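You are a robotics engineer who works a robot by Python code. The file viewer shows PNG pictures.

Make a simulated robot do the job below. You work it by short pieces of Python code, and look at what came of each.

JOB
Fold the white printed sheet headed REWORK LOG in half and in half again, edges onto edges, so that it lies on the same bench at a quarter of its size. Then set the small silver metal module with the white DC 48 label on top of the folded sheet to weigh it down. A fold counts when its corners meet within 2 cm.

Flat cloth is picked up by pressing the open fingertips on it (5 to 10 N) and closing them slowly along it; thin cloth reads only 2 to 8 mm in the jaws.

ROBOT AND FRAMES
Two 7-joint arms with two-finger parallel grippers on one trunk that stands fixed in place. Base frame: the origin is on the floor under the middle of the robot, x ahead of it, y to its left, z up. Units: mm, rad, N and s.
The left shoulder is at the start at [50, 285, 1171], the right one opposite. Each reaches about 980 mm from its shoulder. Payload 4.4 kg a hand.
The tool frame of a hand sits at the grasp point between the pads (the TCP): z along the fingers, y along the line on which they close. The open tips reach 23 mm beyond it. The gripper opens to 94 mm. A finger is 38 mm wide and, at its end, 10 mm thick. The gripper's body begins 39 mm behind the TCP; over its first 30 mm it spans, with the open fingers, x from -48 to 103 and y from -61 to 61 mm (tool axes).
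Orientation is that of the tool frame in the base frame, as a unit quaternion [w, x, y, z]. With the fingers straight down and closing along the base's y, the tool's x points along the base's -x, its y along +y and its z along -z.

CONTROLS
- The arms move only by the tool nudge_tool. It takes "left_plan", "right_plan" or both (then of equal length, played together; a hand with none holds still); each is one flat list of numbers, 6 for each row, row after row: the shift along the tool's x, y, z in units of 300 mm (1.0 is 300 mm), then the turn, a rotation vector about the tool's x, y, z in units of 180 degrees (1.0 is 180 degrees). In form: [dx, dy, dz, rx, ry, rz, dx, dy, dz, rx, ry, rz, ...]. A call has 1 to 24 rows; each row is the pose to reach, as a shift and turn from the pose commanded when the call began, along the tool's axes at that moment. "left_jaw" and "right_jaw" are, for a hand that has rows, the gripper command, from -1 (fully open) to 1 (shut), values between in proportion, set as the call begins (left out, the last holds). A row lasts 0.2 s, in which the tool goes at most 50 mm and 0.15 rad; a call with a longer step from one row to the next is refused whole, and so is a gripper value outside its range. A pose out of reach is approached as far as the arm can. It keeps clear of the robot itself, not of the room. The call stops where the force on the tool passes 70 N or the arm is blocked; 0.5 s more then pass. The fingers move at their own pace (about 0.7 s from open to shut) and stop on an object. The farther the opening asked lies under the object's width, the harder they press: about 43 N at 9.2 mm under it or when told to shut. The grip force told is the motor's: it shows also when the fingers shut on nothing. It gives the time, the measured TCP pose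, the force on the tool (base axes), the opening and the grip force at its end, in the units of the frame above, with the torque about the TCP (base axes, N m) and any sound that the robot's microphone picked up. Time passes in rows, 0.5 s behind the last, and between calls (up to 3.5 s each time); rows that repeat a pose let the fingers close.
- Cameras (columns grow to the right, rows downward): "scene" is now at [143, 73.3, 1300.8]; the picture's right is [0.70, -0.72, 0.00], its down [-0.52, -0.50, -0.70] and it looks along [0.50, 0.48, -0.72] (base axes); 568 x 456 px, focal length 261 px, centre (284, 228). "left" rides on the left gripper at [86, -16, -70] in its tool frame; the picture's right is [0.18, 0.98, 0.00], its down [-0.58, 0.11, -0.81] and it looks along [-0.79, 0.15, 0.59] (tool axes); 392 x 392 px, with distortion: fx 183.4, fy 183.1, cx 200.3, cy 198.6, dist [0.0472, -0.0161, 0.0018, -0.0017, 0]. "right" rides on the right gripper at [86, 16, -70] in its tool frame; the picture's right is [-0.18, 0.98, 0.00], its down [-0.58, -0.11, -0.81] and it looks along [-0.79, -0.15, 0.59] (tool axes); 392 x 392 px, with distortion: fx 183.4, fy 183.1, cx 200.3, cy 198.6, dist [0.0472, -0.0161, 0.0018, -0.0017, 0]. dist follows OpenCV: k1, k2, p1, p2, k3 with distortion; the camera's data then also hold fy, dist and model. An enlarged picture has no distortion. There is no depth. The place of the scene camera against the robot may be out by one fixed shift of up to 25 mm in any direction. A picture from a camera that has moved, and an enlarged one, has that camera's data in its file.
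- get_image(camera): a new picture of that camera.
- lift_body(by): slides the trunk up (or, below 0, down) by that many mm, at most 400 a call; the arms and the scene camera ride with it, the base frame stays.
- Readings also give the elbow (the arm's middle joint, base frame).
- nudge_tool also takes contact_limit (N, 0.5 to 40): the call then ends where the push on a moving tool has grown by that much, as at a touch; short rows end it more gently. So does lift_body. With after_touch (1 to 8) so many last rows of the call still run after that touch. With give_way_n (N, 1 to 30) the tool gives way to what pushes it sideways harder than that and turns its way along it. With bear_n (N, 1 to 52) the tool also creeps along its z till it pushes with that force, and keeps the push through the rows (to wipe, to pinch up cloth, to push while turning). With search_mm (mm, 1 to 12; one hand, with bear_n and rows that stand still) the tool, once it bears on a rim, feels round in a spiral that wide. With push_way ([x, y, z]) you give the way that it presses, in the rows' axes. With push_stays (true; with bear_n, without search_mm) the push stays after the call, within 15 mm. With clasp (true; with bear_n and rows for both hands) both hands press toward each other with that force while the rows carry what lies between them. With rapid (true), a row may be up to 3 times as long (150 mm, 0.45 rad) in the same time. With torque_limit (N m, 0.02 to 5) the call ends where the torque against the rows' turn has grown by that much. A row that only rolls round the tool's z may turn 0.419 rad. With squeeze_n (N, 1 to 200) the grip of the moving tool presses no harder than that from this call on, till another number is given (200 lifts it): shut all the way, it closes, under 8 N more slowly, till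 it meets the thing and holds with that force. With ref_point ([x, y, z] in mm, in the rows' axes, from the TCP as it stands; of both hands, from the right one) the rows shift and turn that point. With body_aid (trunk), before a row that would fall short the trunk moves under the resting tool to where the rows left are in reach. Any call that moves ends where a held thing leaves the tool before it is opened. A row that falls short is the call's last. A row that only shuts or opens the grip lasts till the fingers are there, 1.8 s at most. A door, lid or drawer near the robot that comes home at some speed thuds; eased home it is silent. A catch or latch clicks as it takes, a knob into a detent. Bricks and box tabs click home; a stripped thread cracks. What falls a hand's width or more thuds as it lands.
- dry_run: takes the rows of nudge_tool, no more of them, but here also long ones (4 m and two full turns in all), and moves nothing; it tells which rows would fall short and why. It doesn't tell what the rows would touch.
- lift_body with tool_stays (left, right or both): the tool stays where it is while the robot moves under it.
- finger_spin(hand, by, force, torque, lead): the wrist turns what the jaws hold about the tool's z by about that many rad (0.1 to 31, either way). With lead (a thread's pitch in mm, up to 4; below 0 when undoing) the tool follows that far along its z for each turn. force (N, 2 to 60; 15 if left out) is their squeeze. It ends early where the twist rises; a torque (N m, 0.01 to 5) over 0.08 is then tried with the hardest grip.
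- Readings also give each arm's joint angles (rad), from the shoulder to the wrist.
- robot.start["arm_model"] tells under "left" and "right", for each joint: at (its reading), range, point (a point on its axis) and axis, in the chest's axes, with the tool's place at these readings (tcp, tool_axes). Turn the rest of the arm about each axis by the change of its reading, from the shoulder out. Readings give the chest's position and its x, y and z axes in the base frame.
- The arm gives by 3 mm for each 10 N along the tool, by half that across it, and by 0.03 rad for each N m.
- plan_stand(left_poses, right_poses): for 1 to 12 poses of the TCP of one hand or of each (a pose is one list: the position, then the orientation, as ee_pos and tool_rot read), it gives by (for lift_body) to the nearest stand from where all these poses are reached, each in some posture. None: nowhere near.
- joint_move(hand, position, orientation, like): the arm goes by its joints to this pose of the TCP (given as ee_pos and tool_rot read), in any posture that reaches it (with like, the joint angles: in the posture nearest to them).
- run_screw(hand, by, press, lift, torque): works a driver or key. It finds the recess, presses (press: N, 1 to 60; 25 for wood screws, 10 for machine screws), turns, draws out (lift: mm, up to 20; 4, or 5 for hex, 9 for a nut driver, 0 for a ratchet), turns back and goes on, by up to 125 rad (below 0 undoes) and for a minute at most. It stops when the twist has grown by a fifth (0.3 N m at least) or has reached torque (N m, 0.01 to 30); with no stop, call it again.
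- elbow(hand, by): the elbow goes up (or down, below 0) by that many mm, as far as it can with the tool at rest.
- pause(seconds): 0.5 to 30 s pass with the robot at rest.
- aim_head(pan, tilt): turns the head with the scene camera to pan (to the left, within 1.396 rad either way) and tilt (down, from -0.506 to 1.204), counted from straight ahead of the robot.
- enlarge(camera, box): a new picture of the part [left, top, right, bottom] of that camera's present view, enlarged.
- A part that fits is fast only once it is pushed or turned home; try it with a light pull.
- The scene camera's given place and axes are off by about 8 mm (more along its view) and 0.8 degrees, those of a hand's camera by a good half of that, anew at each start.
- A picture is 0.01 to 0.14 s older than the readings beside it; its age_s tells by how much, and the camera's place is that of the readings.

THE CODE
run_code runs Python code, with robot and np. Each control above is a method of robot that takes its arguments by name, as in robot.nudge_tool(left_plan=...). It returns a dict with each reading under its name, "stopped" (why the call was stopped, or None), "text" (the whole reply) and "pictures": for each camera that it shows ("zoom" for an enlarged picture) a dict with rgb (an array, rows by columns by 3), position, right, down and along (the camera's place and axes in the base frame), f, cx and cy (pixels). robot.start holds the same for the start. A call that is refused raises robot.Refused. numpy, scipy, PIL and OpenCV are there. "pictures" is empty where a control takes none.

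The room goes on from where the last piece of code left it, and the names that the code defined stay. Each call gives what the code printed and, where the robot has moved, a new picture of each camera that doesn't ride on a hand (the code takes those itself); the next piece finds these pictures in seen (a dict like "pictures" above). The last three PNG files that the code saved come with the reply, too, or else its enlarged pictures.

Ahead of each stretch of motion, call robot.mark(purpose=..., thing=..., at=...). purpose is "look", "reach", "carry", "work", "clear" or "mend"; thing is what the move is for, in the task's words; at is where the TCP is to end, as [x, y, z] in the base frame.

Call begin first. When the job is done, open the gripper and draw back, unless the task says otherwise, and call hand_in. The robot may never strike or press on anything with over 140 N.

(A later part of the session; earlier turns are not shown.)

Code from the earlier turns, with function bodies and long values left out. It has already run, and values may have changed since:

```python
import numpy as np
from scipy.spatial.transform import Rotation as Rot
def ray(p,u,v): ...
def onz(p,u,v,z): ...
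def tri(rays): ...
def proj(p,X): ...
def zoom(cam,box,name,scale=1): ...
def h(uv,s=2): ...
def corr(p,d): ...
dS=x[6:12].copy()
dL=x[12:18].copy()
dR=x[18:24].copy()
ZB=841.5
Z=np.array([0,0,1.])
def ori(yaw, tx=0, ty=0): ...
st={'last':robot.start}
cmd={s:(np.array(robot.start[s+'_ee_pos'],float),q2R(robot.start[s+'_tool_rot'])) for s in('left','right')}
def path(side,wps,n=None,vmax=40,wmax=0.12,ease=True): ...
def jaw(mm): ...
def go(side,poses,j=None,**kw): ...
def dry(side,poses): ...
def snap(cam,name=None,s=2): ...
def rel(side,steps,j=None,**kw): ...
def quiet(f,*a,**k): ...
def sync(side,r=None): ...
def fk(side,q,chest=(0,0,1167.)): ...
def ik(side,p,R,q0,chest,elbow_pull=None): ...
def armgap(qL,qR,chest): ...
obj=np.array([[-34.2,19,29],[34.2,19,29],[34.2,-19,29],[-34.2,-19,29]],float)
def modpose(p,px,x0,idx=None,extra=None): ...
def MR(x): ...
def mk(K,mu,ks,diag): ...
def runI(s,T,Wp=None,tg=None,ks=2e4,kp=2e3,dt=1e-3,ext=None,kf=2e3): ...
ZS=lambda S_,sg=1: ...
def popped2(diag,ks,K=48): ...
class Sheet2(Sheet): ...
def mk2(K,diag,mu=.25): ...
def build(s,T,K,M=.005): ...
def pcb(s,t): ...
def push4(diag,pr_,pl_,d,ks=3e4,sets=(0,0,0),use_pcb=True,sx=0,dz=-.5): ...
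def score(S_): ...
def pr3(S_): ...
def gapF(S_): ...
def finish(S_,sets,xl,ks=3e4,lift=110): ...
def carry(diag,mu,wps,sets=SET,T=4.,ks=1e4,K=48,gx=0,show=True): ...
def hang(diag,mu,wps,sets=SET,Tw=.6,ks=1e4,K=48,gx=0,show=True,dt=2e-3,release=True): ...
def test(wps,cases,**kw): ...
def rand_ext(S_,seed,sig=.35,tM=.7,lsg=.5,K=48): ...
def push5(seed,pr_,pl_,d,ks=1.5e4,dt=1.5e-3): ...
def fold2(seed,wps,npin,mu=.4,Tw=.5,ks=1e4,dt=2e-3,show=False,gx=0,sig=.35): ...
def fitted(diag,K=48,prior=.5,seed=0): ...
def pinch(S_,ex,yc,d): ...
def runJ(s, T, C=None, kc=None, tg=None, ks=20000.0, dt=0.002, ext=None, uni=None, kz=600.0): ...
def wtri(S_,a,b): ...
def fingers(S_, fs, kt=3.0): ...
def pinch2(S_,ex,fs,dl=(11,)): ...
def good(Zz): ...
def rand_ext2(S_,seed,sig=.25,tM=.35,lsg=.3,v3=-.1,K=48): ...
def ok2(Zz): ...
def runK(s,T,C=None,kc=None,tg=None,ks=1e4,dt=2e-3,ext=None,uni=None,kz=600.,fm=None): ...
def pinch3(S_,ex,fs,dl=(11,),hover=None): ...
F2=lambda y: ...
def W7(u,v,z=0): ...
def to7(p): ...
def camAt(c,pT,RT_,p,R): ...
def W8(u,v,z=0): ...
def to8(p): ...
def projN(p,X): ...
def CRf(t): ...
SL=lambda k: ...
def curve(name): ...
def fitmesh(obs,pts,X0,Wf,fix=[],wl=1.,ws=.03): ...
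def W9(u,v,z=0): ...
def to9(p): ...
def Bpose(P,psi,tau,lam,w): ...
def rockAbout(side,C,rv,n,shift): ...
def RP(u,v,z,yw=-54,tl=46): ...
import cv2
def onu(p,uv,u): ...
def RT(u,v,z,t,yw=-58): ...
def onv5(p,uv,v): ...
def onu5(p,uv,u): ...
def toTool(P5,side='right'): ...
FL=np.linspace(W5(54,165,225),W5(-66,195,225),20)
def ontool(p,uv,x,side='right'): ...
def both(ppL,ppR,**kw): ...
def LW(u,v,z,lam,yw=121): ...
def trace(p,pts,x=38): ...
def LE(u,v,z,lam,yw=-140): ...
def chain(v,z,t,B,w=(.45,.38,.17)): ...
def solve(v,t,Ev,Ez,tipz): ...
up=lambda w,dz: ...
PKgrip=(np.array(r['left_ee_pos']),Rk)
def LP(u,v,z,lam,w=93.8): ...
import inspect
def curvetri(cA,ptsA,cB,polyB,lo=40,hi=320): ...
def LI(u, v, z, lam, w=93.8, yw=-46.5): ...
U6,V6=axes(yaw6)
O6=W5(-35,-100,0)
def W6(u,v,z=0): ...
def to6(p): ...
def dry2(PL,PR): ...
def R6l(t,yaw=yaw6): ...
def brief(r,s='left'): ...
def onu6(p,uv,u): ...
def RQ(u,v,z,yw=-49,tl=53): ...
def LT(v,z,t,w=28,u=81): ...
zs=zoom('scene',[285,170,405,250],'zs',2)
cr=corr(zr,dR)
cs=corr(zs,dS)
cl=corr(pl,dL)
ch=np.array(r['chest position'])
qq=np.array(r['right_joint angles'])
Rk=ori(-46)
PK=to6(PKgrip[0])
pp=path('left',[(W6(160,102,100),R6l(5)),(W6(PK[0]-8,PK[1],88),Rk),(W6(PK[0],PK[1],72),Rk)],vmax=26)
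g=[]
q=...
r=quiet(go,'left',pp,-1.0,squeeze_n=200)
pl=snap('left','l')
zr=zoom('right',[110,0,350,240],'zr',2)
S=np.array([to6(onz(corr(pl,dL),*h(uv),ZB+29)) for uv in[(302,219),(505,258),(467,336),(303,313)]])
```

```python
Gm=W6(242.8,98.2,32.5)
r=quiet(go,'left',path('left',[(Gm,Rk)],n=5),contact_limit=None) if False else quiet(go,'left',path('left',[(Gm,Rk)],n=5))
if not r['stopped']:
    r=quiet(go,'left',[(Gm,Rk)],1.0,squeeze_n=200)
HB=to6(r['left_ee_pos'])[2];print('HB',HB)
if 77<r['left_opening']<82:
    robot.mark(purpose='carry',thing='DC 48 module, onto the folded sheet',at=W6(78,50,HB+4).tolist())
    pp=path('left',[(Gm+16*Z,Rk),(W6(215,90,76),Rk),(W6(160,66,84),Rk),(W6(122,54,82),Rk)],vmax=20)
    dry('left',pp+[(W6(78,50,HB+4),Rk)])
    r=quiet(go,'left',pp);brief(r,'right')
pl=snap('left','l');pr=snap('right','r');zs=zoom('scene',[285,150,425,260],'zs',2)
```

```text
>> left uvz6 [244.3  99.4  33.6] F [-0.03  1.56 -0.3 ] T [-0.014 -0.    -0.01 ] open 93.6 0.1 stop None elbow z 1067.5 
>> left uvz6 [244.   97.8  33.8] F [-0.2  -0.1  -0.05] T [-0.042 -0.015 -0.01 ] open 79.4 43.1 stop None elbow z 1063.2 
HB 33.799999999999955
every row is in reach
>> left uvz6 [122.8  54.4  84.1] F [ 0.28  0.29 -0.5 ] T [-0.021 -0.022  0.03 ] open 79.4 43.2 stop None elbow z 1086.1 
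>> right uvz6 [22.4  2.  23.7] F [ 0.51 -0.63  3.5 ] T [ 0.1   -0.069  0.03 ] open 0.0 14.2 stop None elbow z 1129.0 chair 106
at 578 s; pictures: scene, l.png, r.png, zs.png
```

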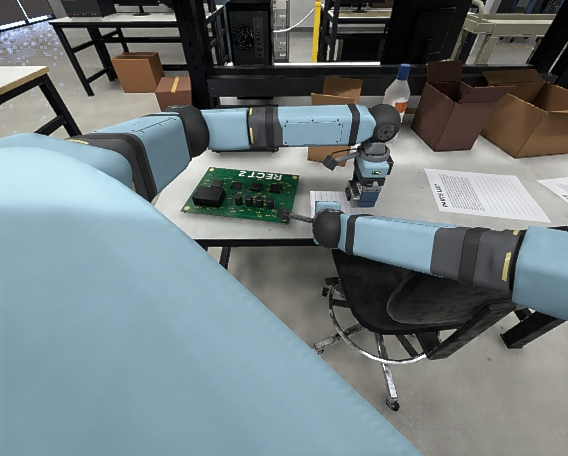

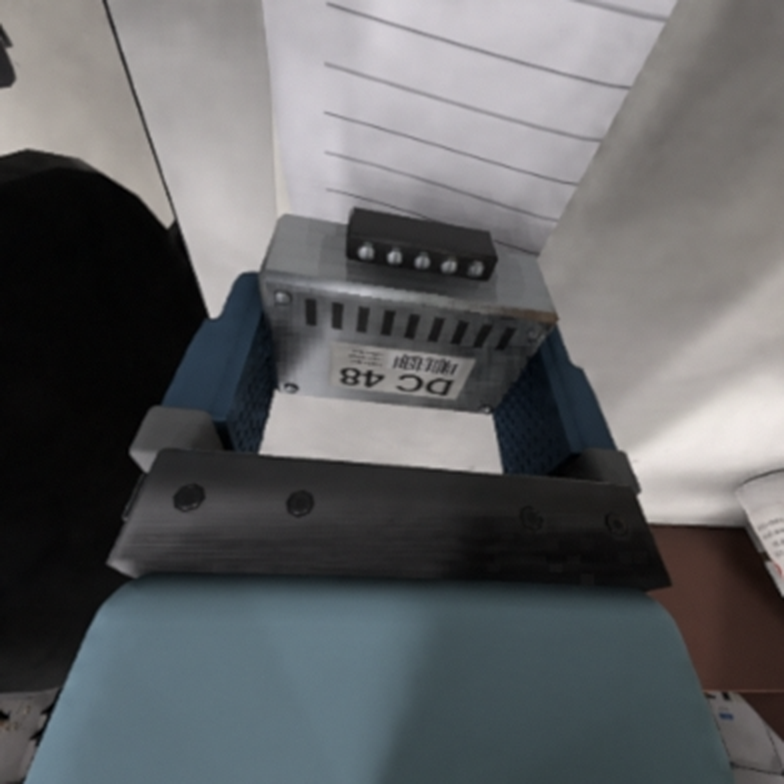

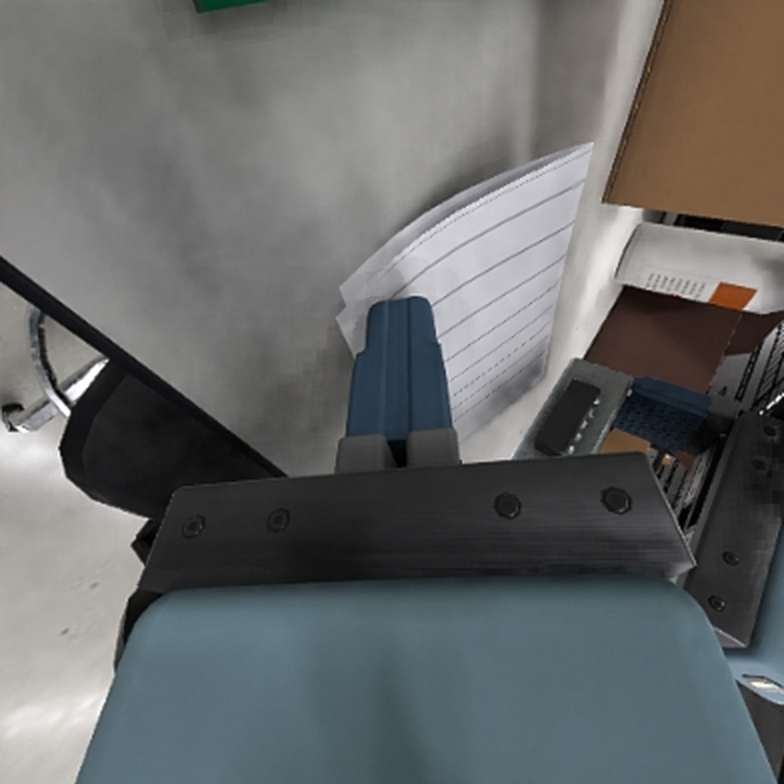

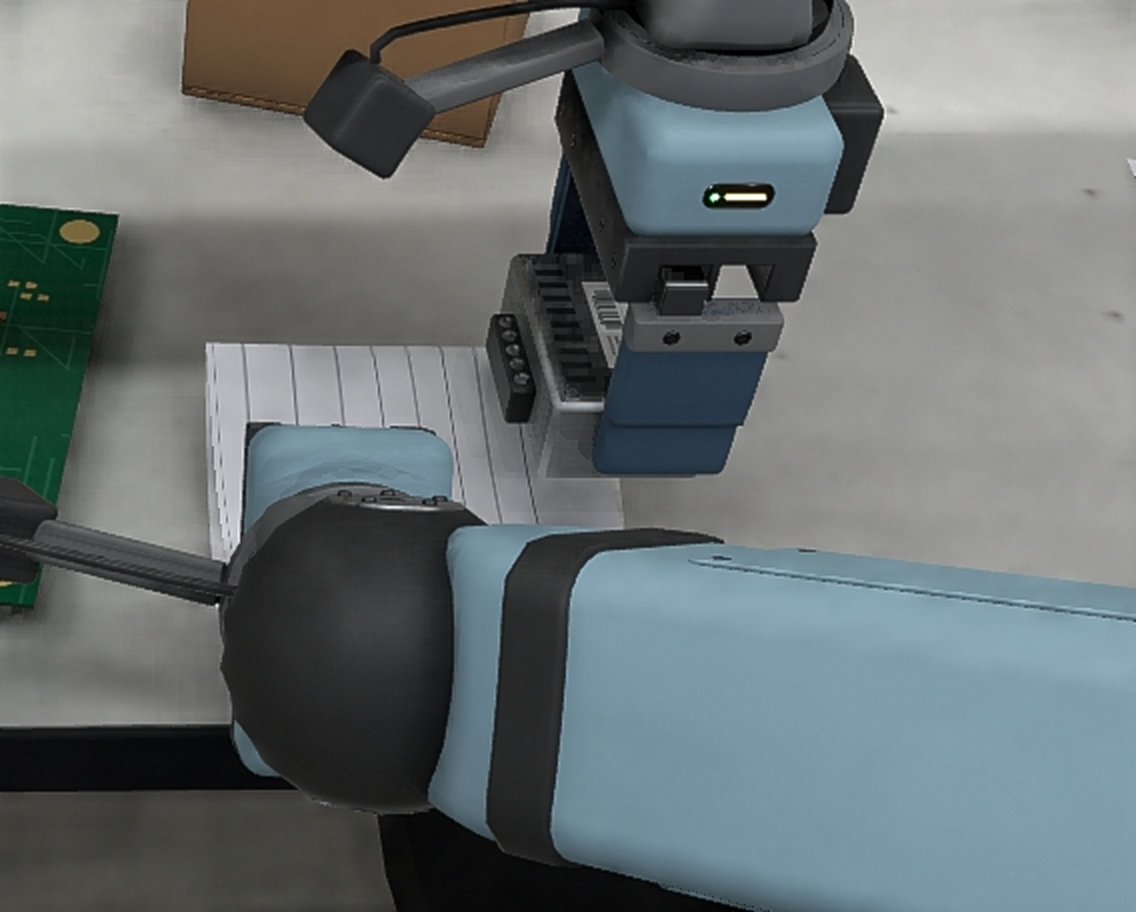

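```python
pp=path('left',[(W6(92,51,80),Rk),(W6(79,50.5,70),Rk),(W6(78,50.5,HB+29),Rk)],vmax=12)
r=quiet(go,'left',pp);brief(r,'right')
if not r['stopped']:
    r=quiet(go,'left',[(W6(78,v,HB+z),Rk) for v,z in[(51,24),(51.5,19),(52,15),(52.3,12),(52.5,10),(52.5,10),(52.5,10),(52.5,10)]],contact_limit=7);brief(r,'right')
pl=snap('left','l');zr=zoom('right',[110,0,350,240],'zr',2);zs=zoom('scene',[285,170,405,250],'zs',2)
```

```text
>> left uvz6 [79.4 50.9 63.9] F [-0.21 -0.07 -0.7 ] T [ 0.015 -0.028  0.03 ] open 79.4 42.4 stop None elbow z 1079.4 
>> right uvz6 [22.5  2.  23.6] F [-0.92  0.05  3.8 ] T [ 0.043 -0.056  0.01 ] open 0.0 13.6 stop None elbow z 1129.0 chair 105
>> left uvz6 [79.5 53.  43.4] F [ 0.12 -0.15 -0.67] T [ 0.035  0.022 -0.02 ] open 79.4 42.8 stop None elbow z 1073.4 
>> right uvz6 [21.2  2.4 23.8] F [0.29 0.59 3.31] T [0.063 0.022 0.   ] open 0.0 13.7 stop None elbow z 1126.4 chair 106
at 582 s; pictures: scene, l.png, zr.png, zs.png
```

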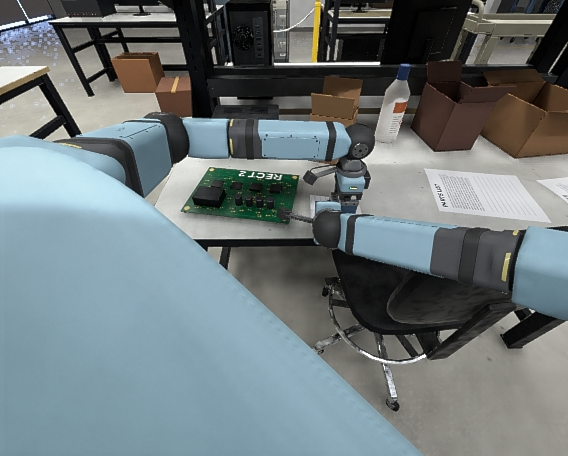

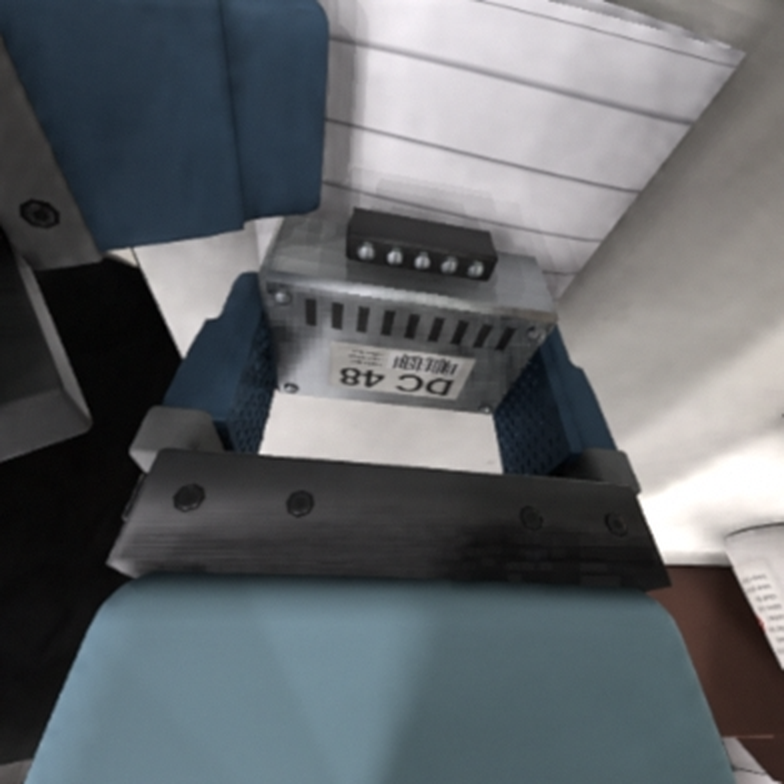

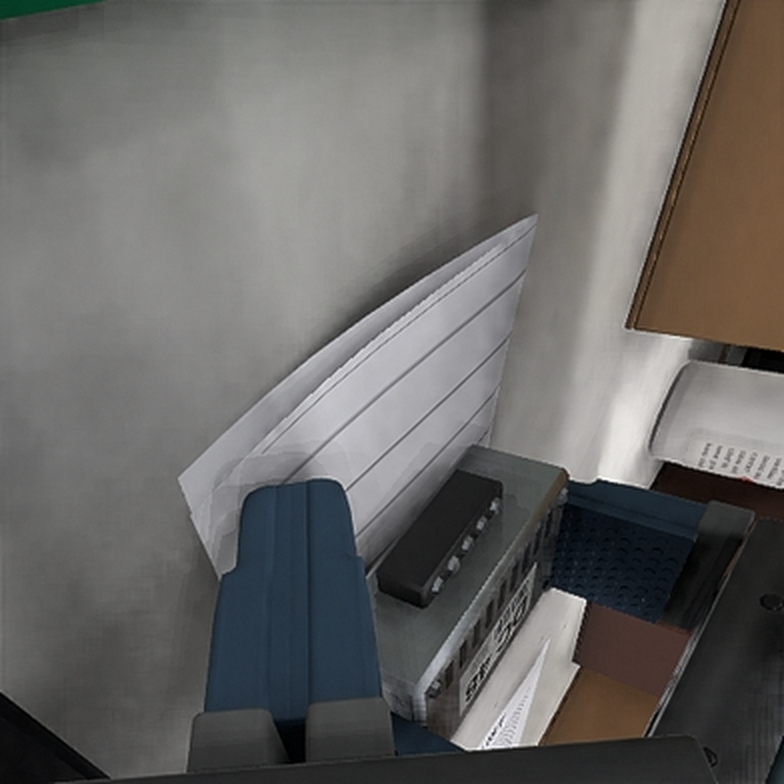

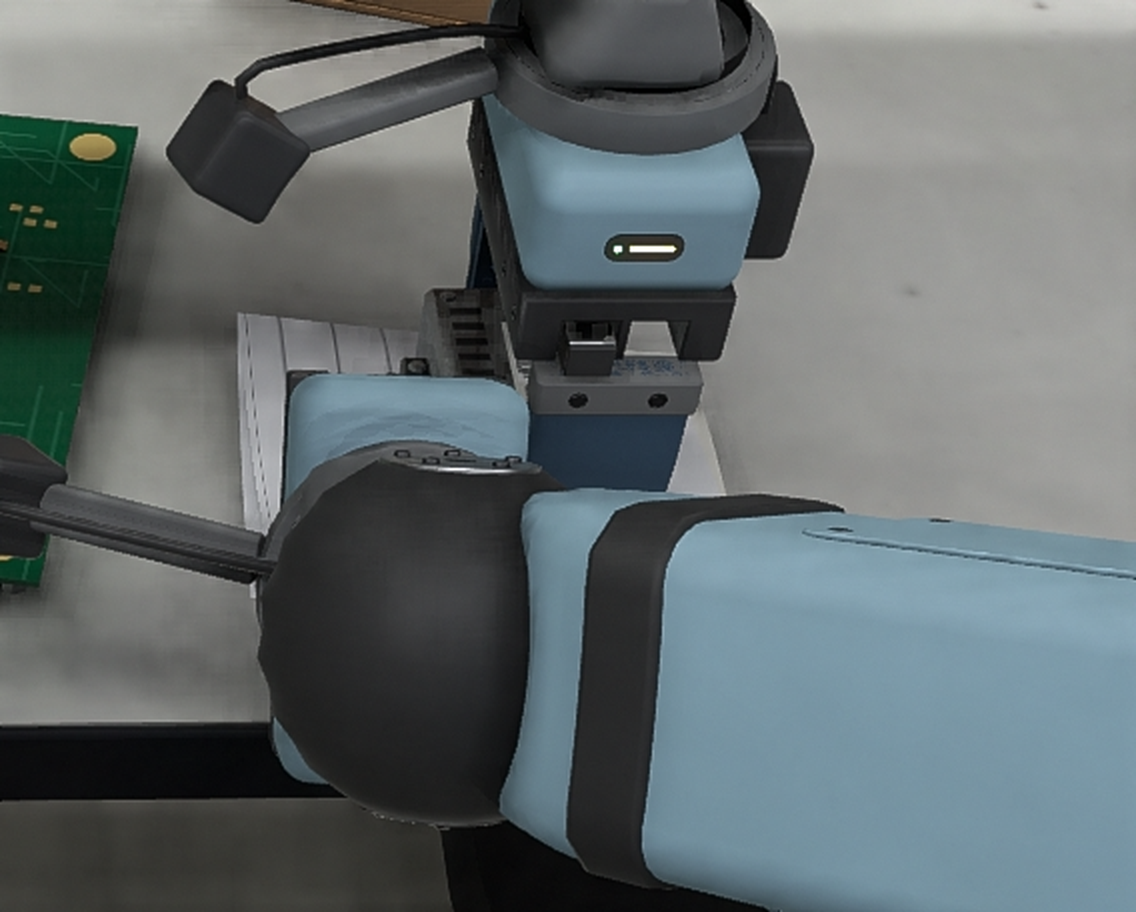

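```python
r=quiet(go,'left',[(W6(78,52.5,HB+z),Rk) for z in(8,6.5,5,4,3,3,3,3)],contact_limit=3);brief(r,'right');print(r['left_force'])
pl=snap('left','l');zr=zoom('right',[110,0,350,240],'zr',2);zs=zoom('scene',[285,170,405,250],'zs',2)
```

```text
>> left uvz6 [80.4 52.7 41.8] F [0.42 0.29 2.2 ] T [ 0.07   0.058 -0.03 ] open 79.4 42.8 stop stopped in row 5 (left hand): the force on the tool changed by as much as was asked; the commanded pose now lies on the row's line, as far along as the tool got elbow z 1076.1 
>> right uvz6 [20.8  2.4 23.7] F [0.41 1.   3.3 ] T [ 0.05  -0.006  0.01 ] open 0.0 14.4 stop stopped in row 5 (left hand): the force on the tool changed by as much as was asked; the commanded pose now lies on the row's line, as far along as the tool got elbow z 1128.4 chair 106
[0.5, -0.1, 2.2]
at 583 s; pictures: scene, l.png, zr.png, zs.png
```

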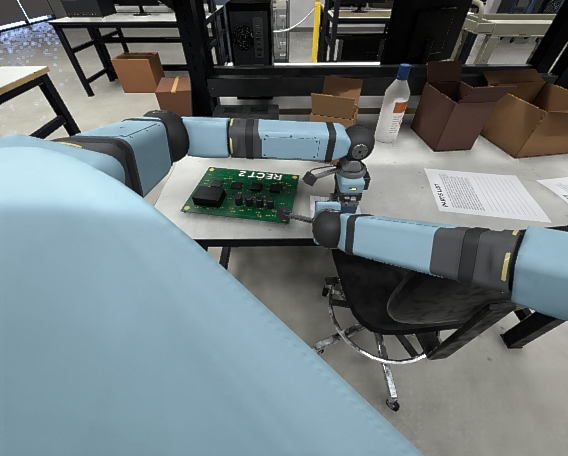

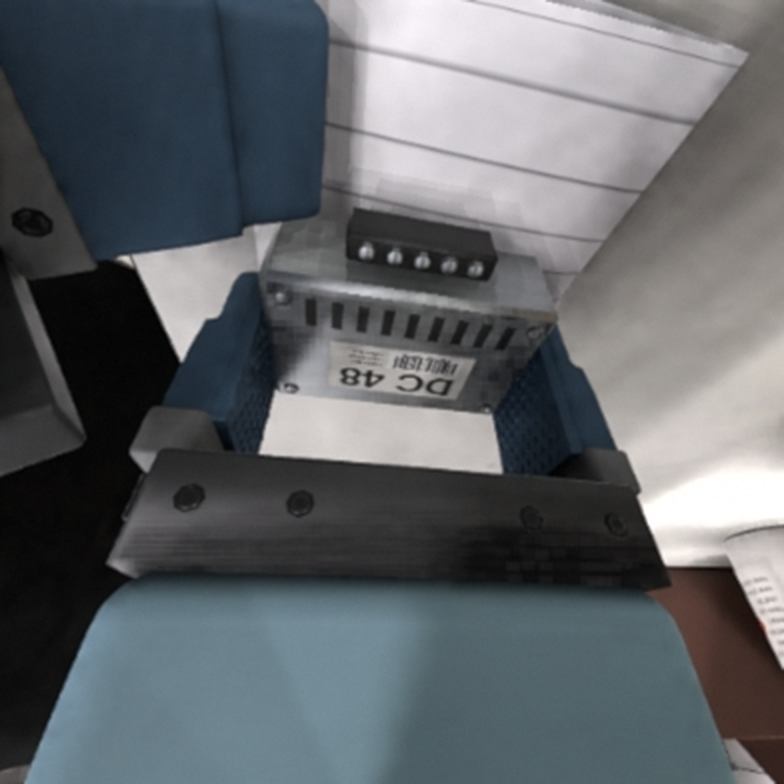

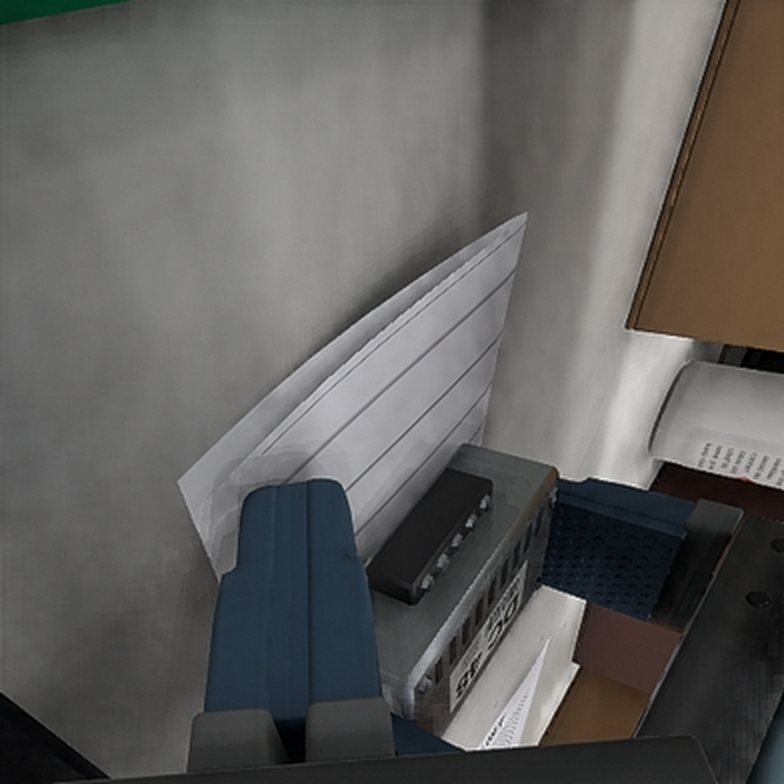

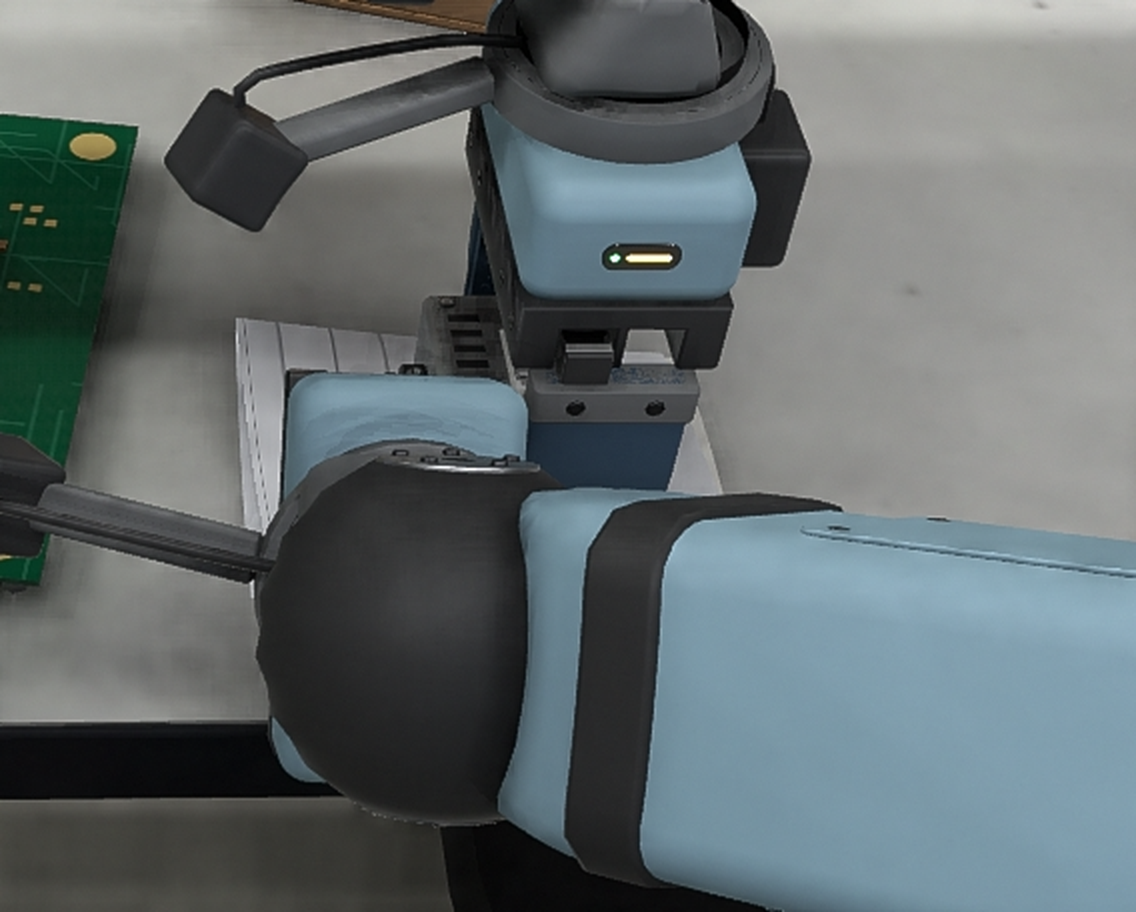

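```python
sync('right');pR,RR=cmd['right']
robot.mark(purpose='clear',thing='REWORK LOG sheet, folded twice',at=(pR+45*Z-75*V6).tolist())
r=quiet(go,'right',[(pR+z*Z+dv*V6,RR) for z,dv in [(1,0),(3.5,0),(7,0),(11,-.5),(15,-1.5),(19,-3),(21,-4)]]);brief(r,'left')
pl=snap('left','l');zr=zoom('right',[110,0,350,240],'zr',2);zs=zoom('scene',[285,170,405,250],'zs',2)
```

```text
>> right uvz6 [21.5 -0.5 42.6] F [ 0.35  0.08 -1.1 ] T [-0.028 -0.015 -0.02 ] open 0.0 14.3 stop None elbow z 1140.7 chair 115
>> left uvz6 [80.5 52.8 41.7] F [0.42 0.01 1.3 ] T [ 0.035  0.022 -0.02 ] open 79.4 42.6 stop None elbow z 1076.1
at 585 s; pictures: scene, l.png, zr.png, zs.png
```

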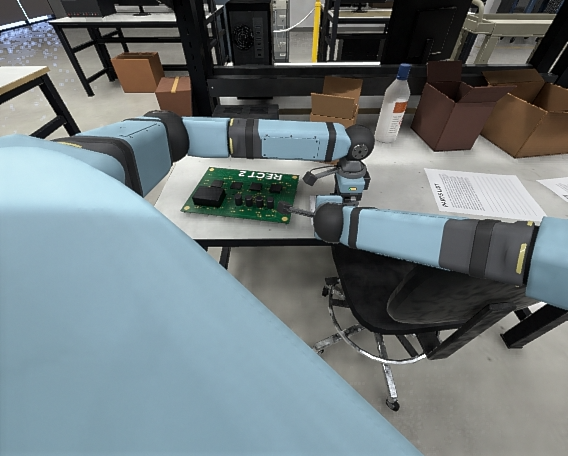

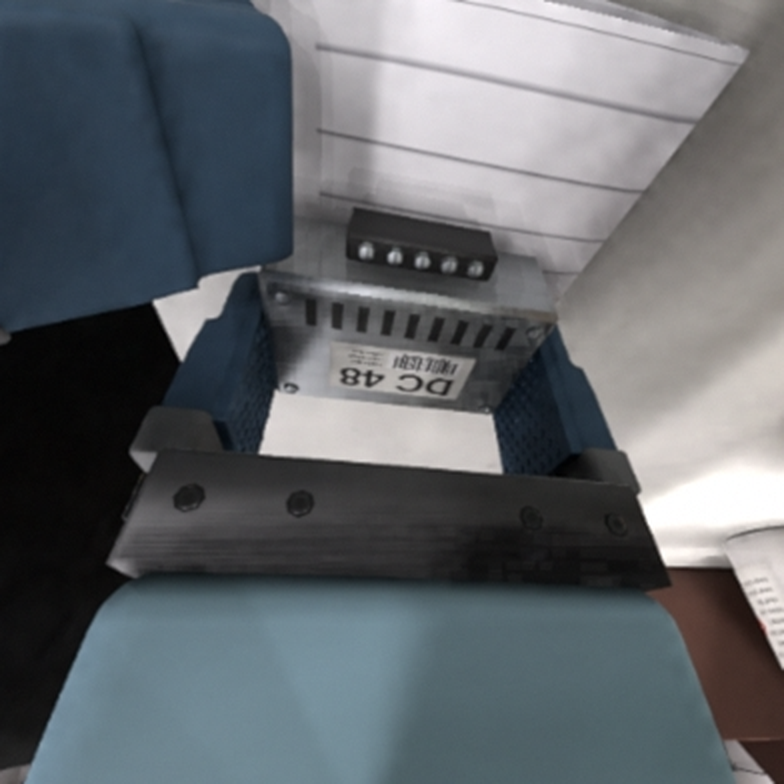

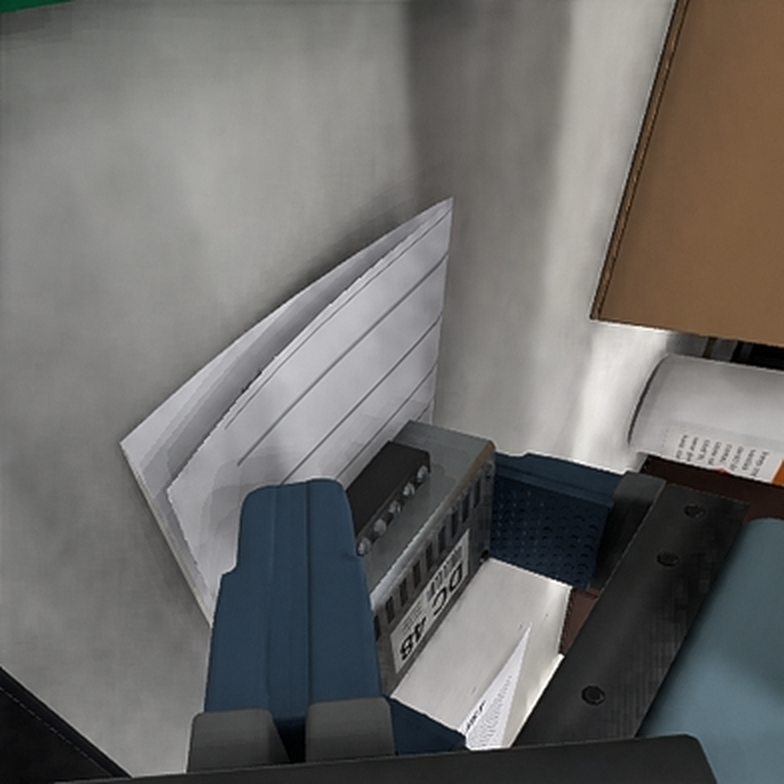

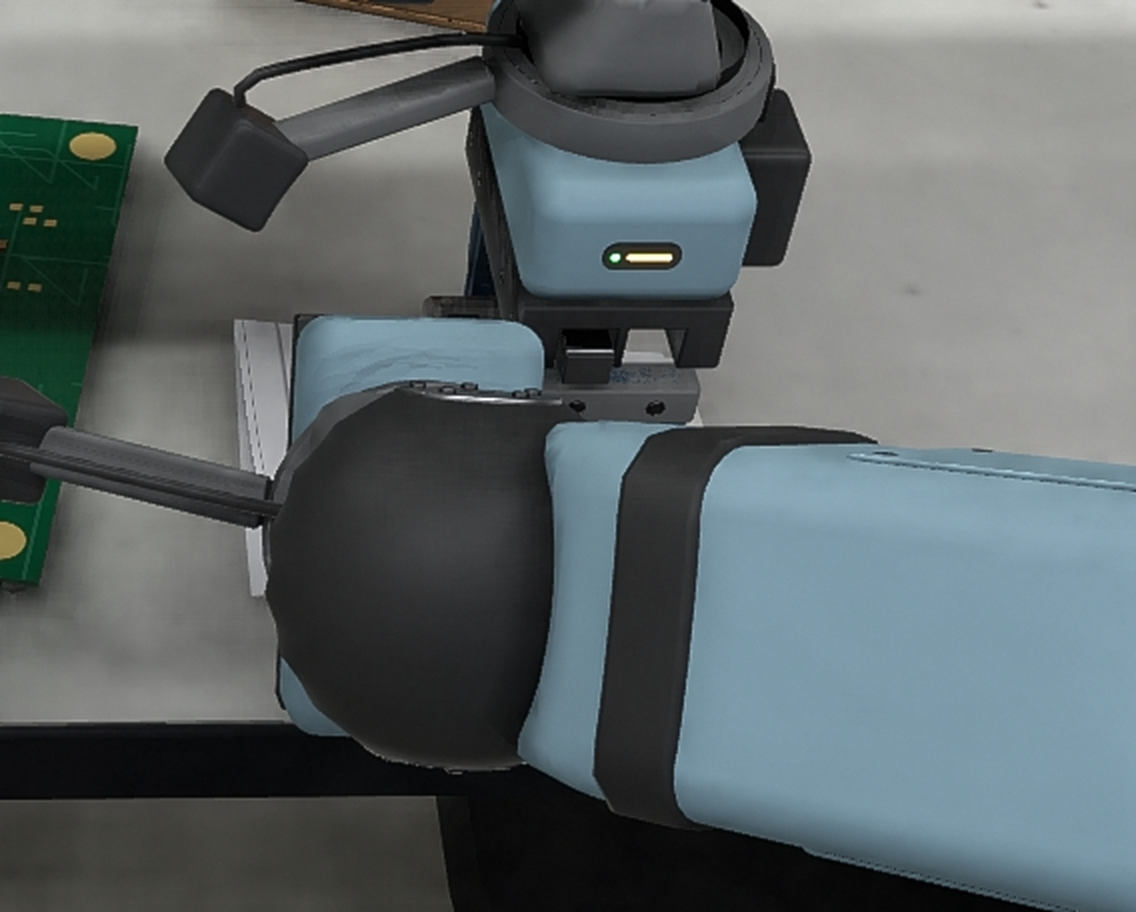

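```python
cr=corr(zr,dR);print('lower',to6(onz(cr,*h((120,443)),ZB+2)).round(1),'upper',[onu6(cr,(167,490),u).round(1) for u in(-1,2,5)])
sync('left')
robot.mark(purpose='clear',thing='DC 48 module, on the folded sheet',at=W6(100,70,130).tolist())
r=quiet(rel,'left',[(Z*0,Z*0)]*4,jaw(87));brief(r,'right')
pl=snap('left','l');zr=zoom('right',[110,0,350,240],'zr',2);zs=zoom('scene',[285,170,405,250],'zs',2)
```

```text
lower [-1.4  3.4  2. ] upper [array([-1. , -2.1, 19.8]), array([ 2. , -0.1, 16.3]), array([ 5. ,  1.9, 12.7])]
>> left uvz6 [78.7 52.1 40.1] F [ 0.11 -0.01  0.63] T [-0.029  0.014  0.   ] open 87.6 0.1 stop None elbow z 1076.1 
>> right uvz6 [21.6 -0.2 42.5] F [ 0.12 -0.26  0.09] T [-0.008  0.035  0.   ] open 0.0 13.7 stop None elbow z 1140.7 chair 115
at 586 s; pictures: scene, l.png, zr.png, zs.png
```

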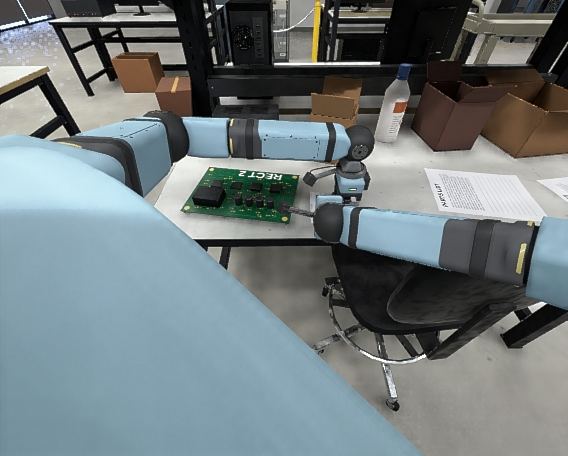

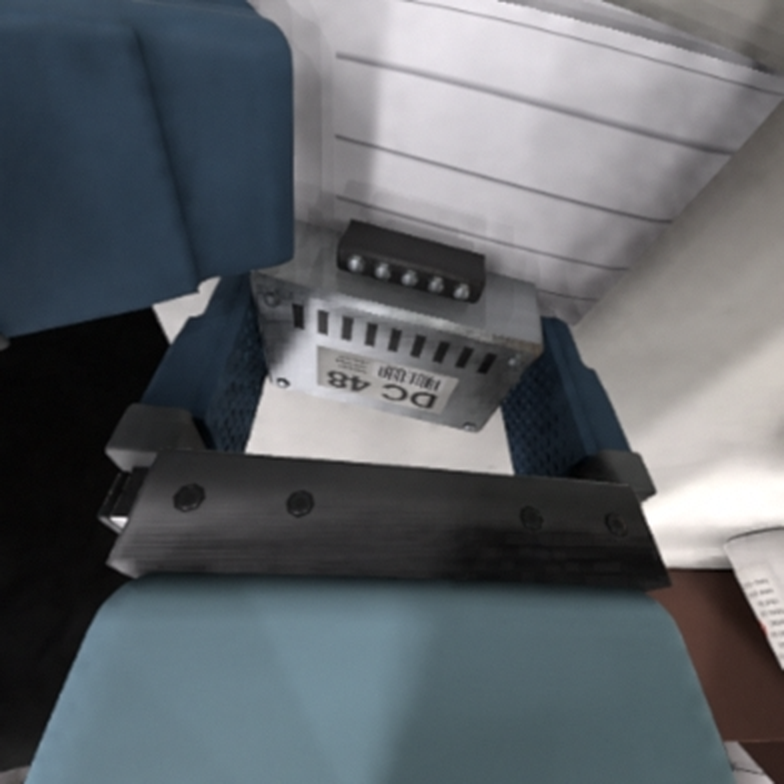

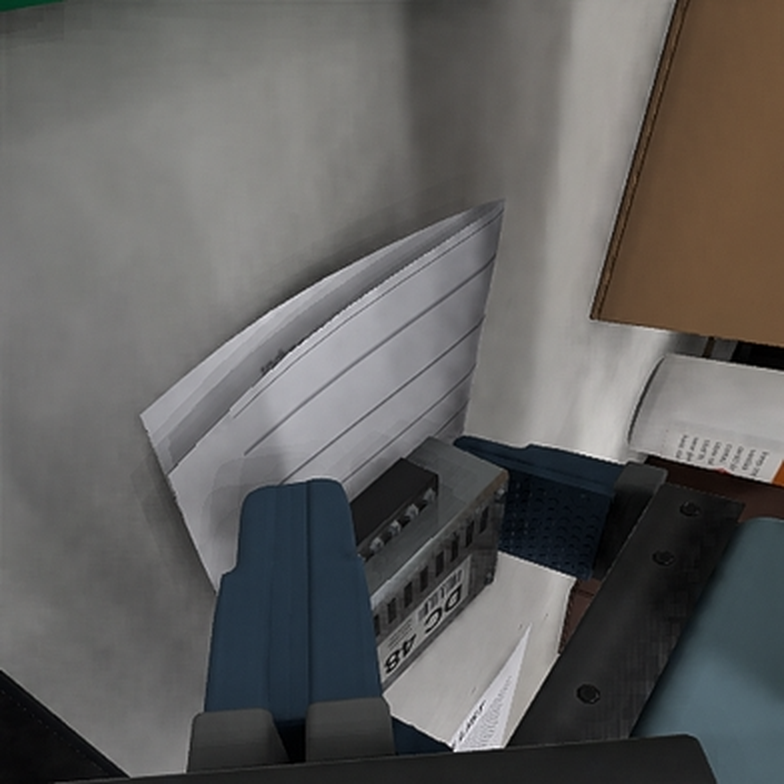

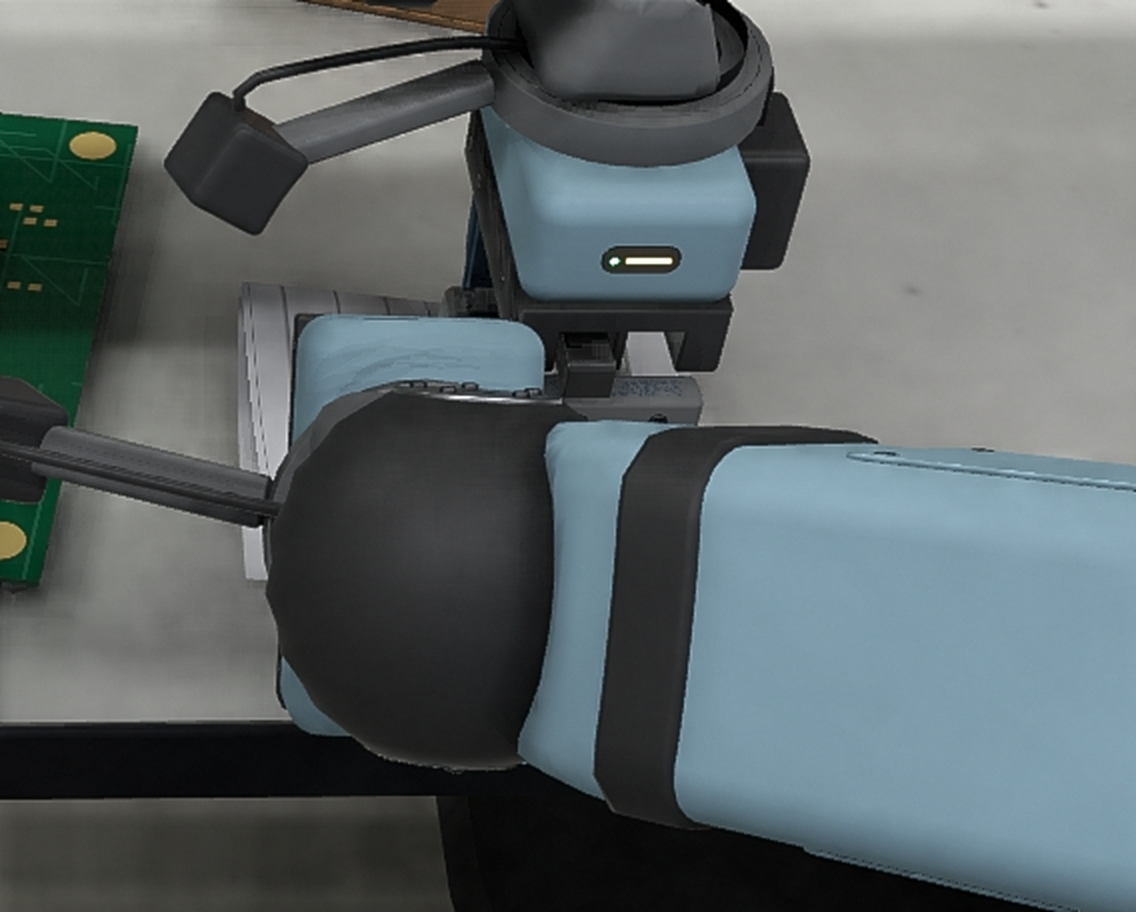

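```python
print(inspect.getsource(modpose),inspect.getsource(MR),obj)
cl=corr(pl,dL);cr=corr(zr,dR);cs=corr(zs,dS)
def mod6(cam,uvs,x0=(78,52,8)):
    from scipy.optimize import least_squares
    P=np.array([[-19,-33.5,29],[-19,33.5,29],[19,33.5,29],[19,-33.5,29]],float);B=np.array([U6,V6,Z])
    def res(x):
        Q=Rot.from_euler('xyz',x[3:],degrees=True).apply(P)+x[:3]
        return np.concatenate([np.array(proj(cam,O6+q@B))-np.array(h(uv)) for q,uv in zip(Q,uvs)])
    s=least_squares(res,list(x0)+[0,0,0]);return s.x.round(1),np.abs(s.fun).max().round(2)
zl=zoom('left',[110,100,290,230],'zl',2)
print(mod6(cl,[(270,298),(513,360),(469,427),(283,383)]))
print('upper',[onu6(cr,uv,0)[1:].round().tolist() for uv in[(504,200),(420,252),(330,322),(250,392),(167,476)]])
print('lower',[onu6(cr,uv,-3)[1:].round().tolist() for uv in[(400,240),(300,292),(220,348),(139,416)]])
X,e=tri([ray(cr,*h((504,200))),ray(cs,*h((243,283)))]);print('crest end',to6(X).round(1),e)
X,e=tri([ray(cr,*h((139,416))),ray(cs,*h((246,579)))]);print('lower corner',to6(X).round(1),e)
for n,a,b in[('l2 crest',(731,153),(497,253)),('l3 crest',(672,222),(485,316)),('l4 crest',(627,268),(476,366)),('l2 front',(335,55),(245,454))]:
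    X,e=tri([ray(cl,*h(a)),ray(cr,*h(b))]);print(n,to6(X).round(1),e)
```

```text
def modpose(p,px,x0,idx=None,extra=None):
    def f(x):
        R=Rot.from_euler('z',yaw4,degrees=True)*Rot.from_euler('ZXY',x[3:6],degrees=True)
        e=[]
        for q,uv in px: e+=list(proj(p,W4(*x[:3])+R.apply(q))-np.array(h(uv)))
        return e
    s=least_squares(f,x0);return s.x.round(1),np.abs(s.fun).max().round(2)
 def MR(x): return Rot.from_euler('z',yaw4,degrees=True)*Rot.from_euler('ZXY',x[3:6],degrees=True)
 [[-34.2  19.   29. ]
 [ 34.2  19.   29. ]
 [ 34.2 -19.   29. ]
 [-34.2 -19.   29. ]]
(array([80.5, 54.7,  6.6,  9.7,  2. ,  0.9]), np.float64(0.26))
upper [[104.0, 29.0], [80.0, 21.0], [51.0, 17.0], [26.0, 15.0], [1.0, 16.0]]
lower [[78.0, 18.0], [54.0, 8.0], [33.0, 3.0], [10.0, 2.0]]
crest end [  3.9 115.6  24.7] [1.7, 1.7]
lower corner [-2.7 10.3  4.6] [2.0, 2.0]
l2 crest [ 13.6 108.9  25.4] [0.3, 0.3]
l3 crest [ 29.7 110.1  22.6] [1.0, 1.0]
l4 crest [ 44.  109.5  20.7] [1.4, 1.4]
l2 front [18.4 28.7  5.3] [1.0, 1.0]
at 586 s; pictures: zl.png
```

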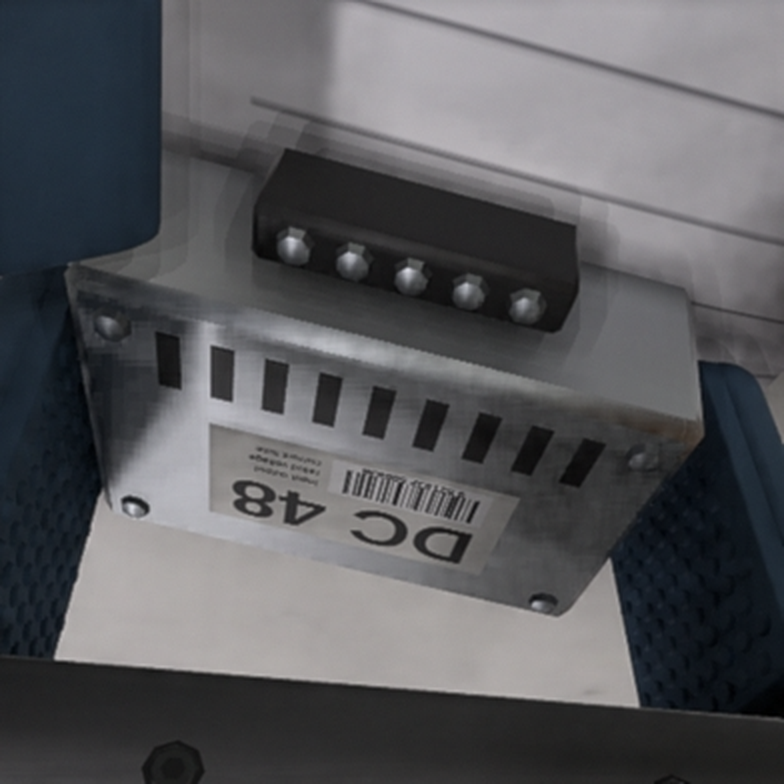

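```python
r=quiet(rel,'left',[(Z*z,Z*0) for z in(.7,1.5,2.3,3.1,4,4.8,5,5,5,5)])
pl=snap('left','l');zr=zoom('right',[110,0,350,240],'zr',2);zl=zoom('left',[110,100,290,230],'zl',2)
```

```text
>> left uvz6 [79.  53.5 44.5] F [ 0.05 -0.18 -0.18] T [0.028 0.    0.01 ] open 87.6 0.2 stop None elbow z 1078.0
at 588 s; pictures: scene, l.png, zr.png, zl.png
```

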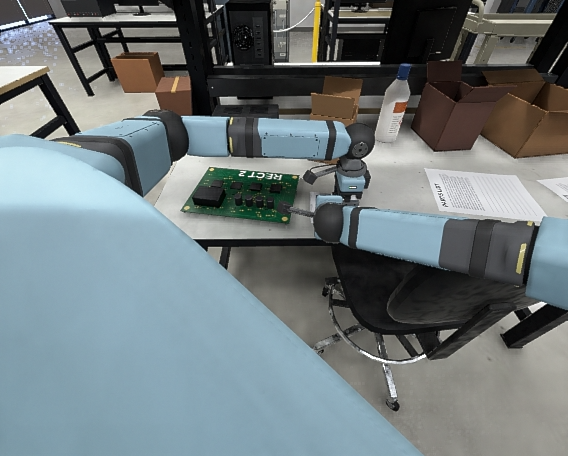

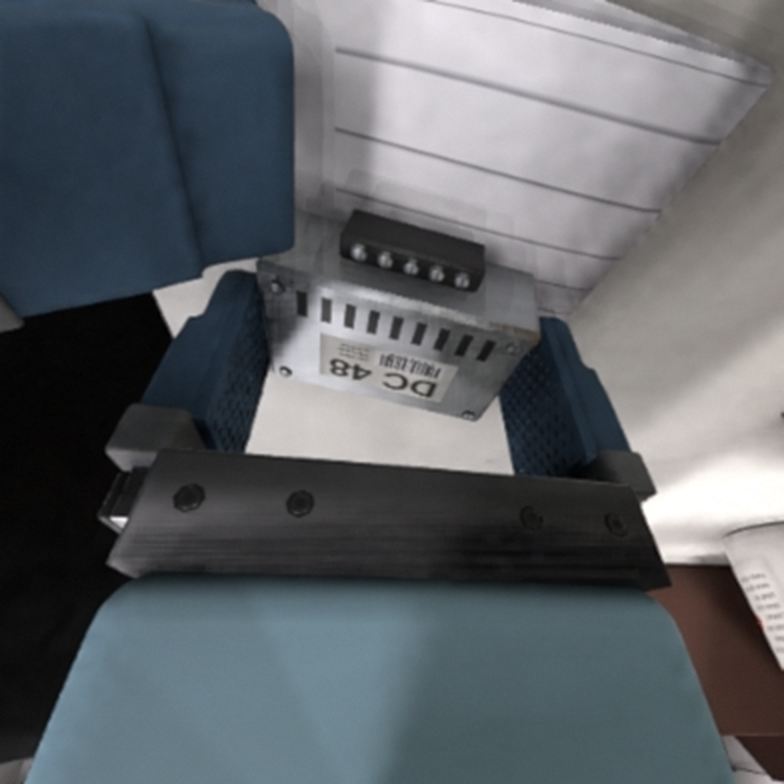

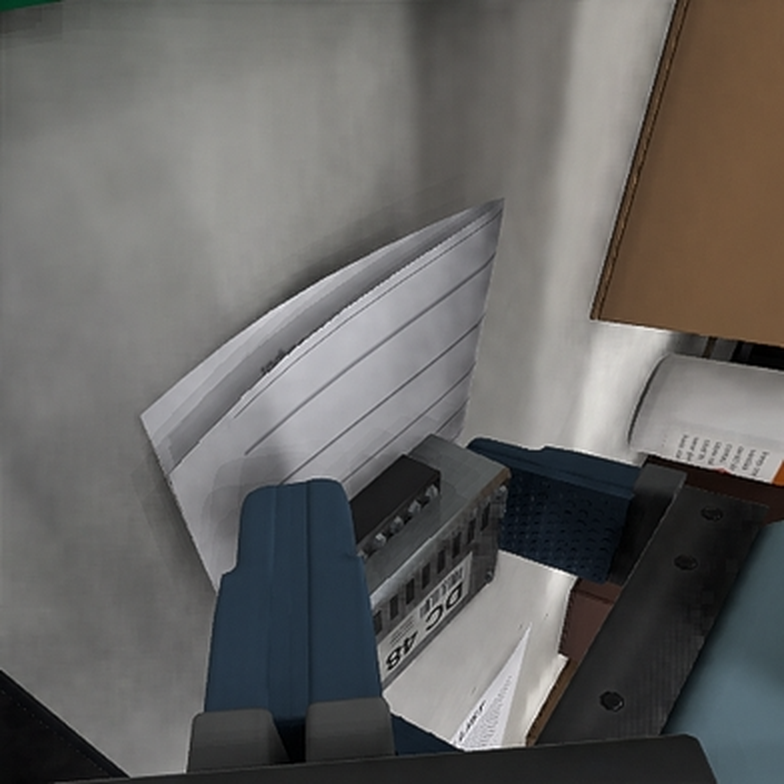

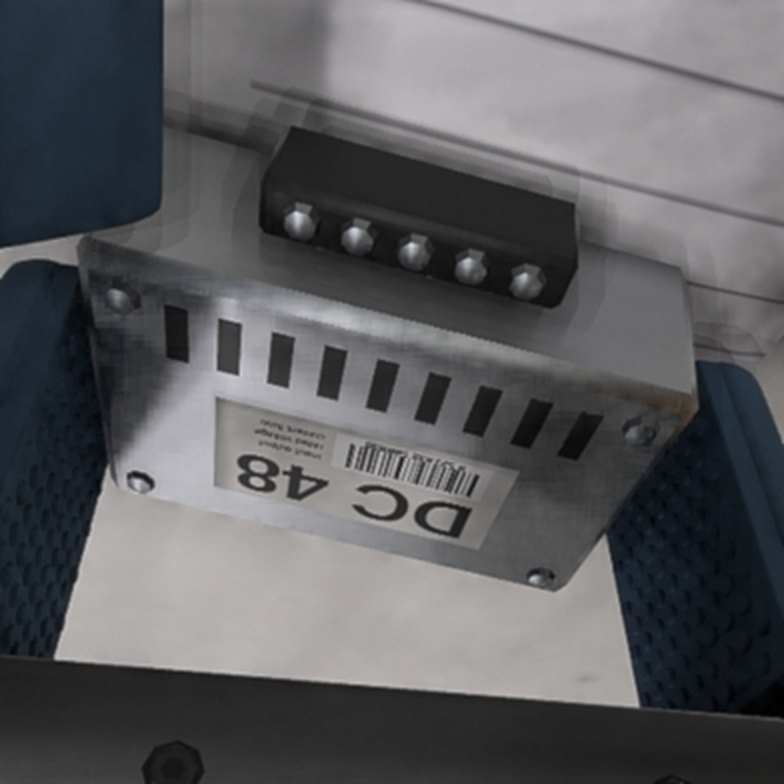

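```python
zrA=zoom('right',[205,120,285,200],'zrA',2);zlA=zl
r=robot.pause(seconds=10);st['last']=r;brief(r,'left');brief(r,'right')
zrB=zoom('right',[205,120,285,200],'zrB',2);zl=zoom('left',[110,100,290,230],'zl',2)
def shift(A,B,box):
    x0,y0,x1,y1=[int(a/2) for a in box];a=cv2.cvtColor(A['rgb'],cv2.COLOR_RGB2GRAY).astype(np.float32)[y0:y1,x0:x1];b=cv2.cvtColor(B['rgb'],cv2.COLOR_RGB2GRAY).astype(np.float32)[y0:y1,x0:x1]
    w=cv2.createHanningWindow(a.shape[::-1],cv2.CV_32F);return np.round(np.array(cv2.phaseCorrelate(cv2.GaussianBlur(a,(0,0),1),cv2.GaussianBlur(b,(0,0),1),w)[0])*2,2)
print('module in left zoom',shift(zlA,zl,(150,120,620,540)),'lines',shift(zlA,zl,(400,0,780,230)),'finger',shift(zlA,zl,(640,360,780,700)))
print(mod6(corr(zl,dL),[(121,298),(641,431),(541,579),(139,482)]))
```

```text
>> left uvz6 [79.  53.5 44.5] F [ 0.   -0.11  0.04] T [0.014 0.014 0.   ] open 87.6 0.1 stop None elbow z 1078.0 
>> right uvz6 [21.6 -0.2 42.4] F [ 0.01  0.01 -0.02] T [-0.021  0.007  0.01 ] open 0.0 14.1 stop None elbow z 1140.7 chair 115
module in left zoom [0.03 0.4 ] lines [0.21 0.2 ] finger [0.14 0.16]
(array([79.5, 55.8,  8.3,  8.5,  3. , -0.4]), np.float64(0.63))
at 598 s; pictures: scene, zrA.png, zrB.png, zl.png
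```

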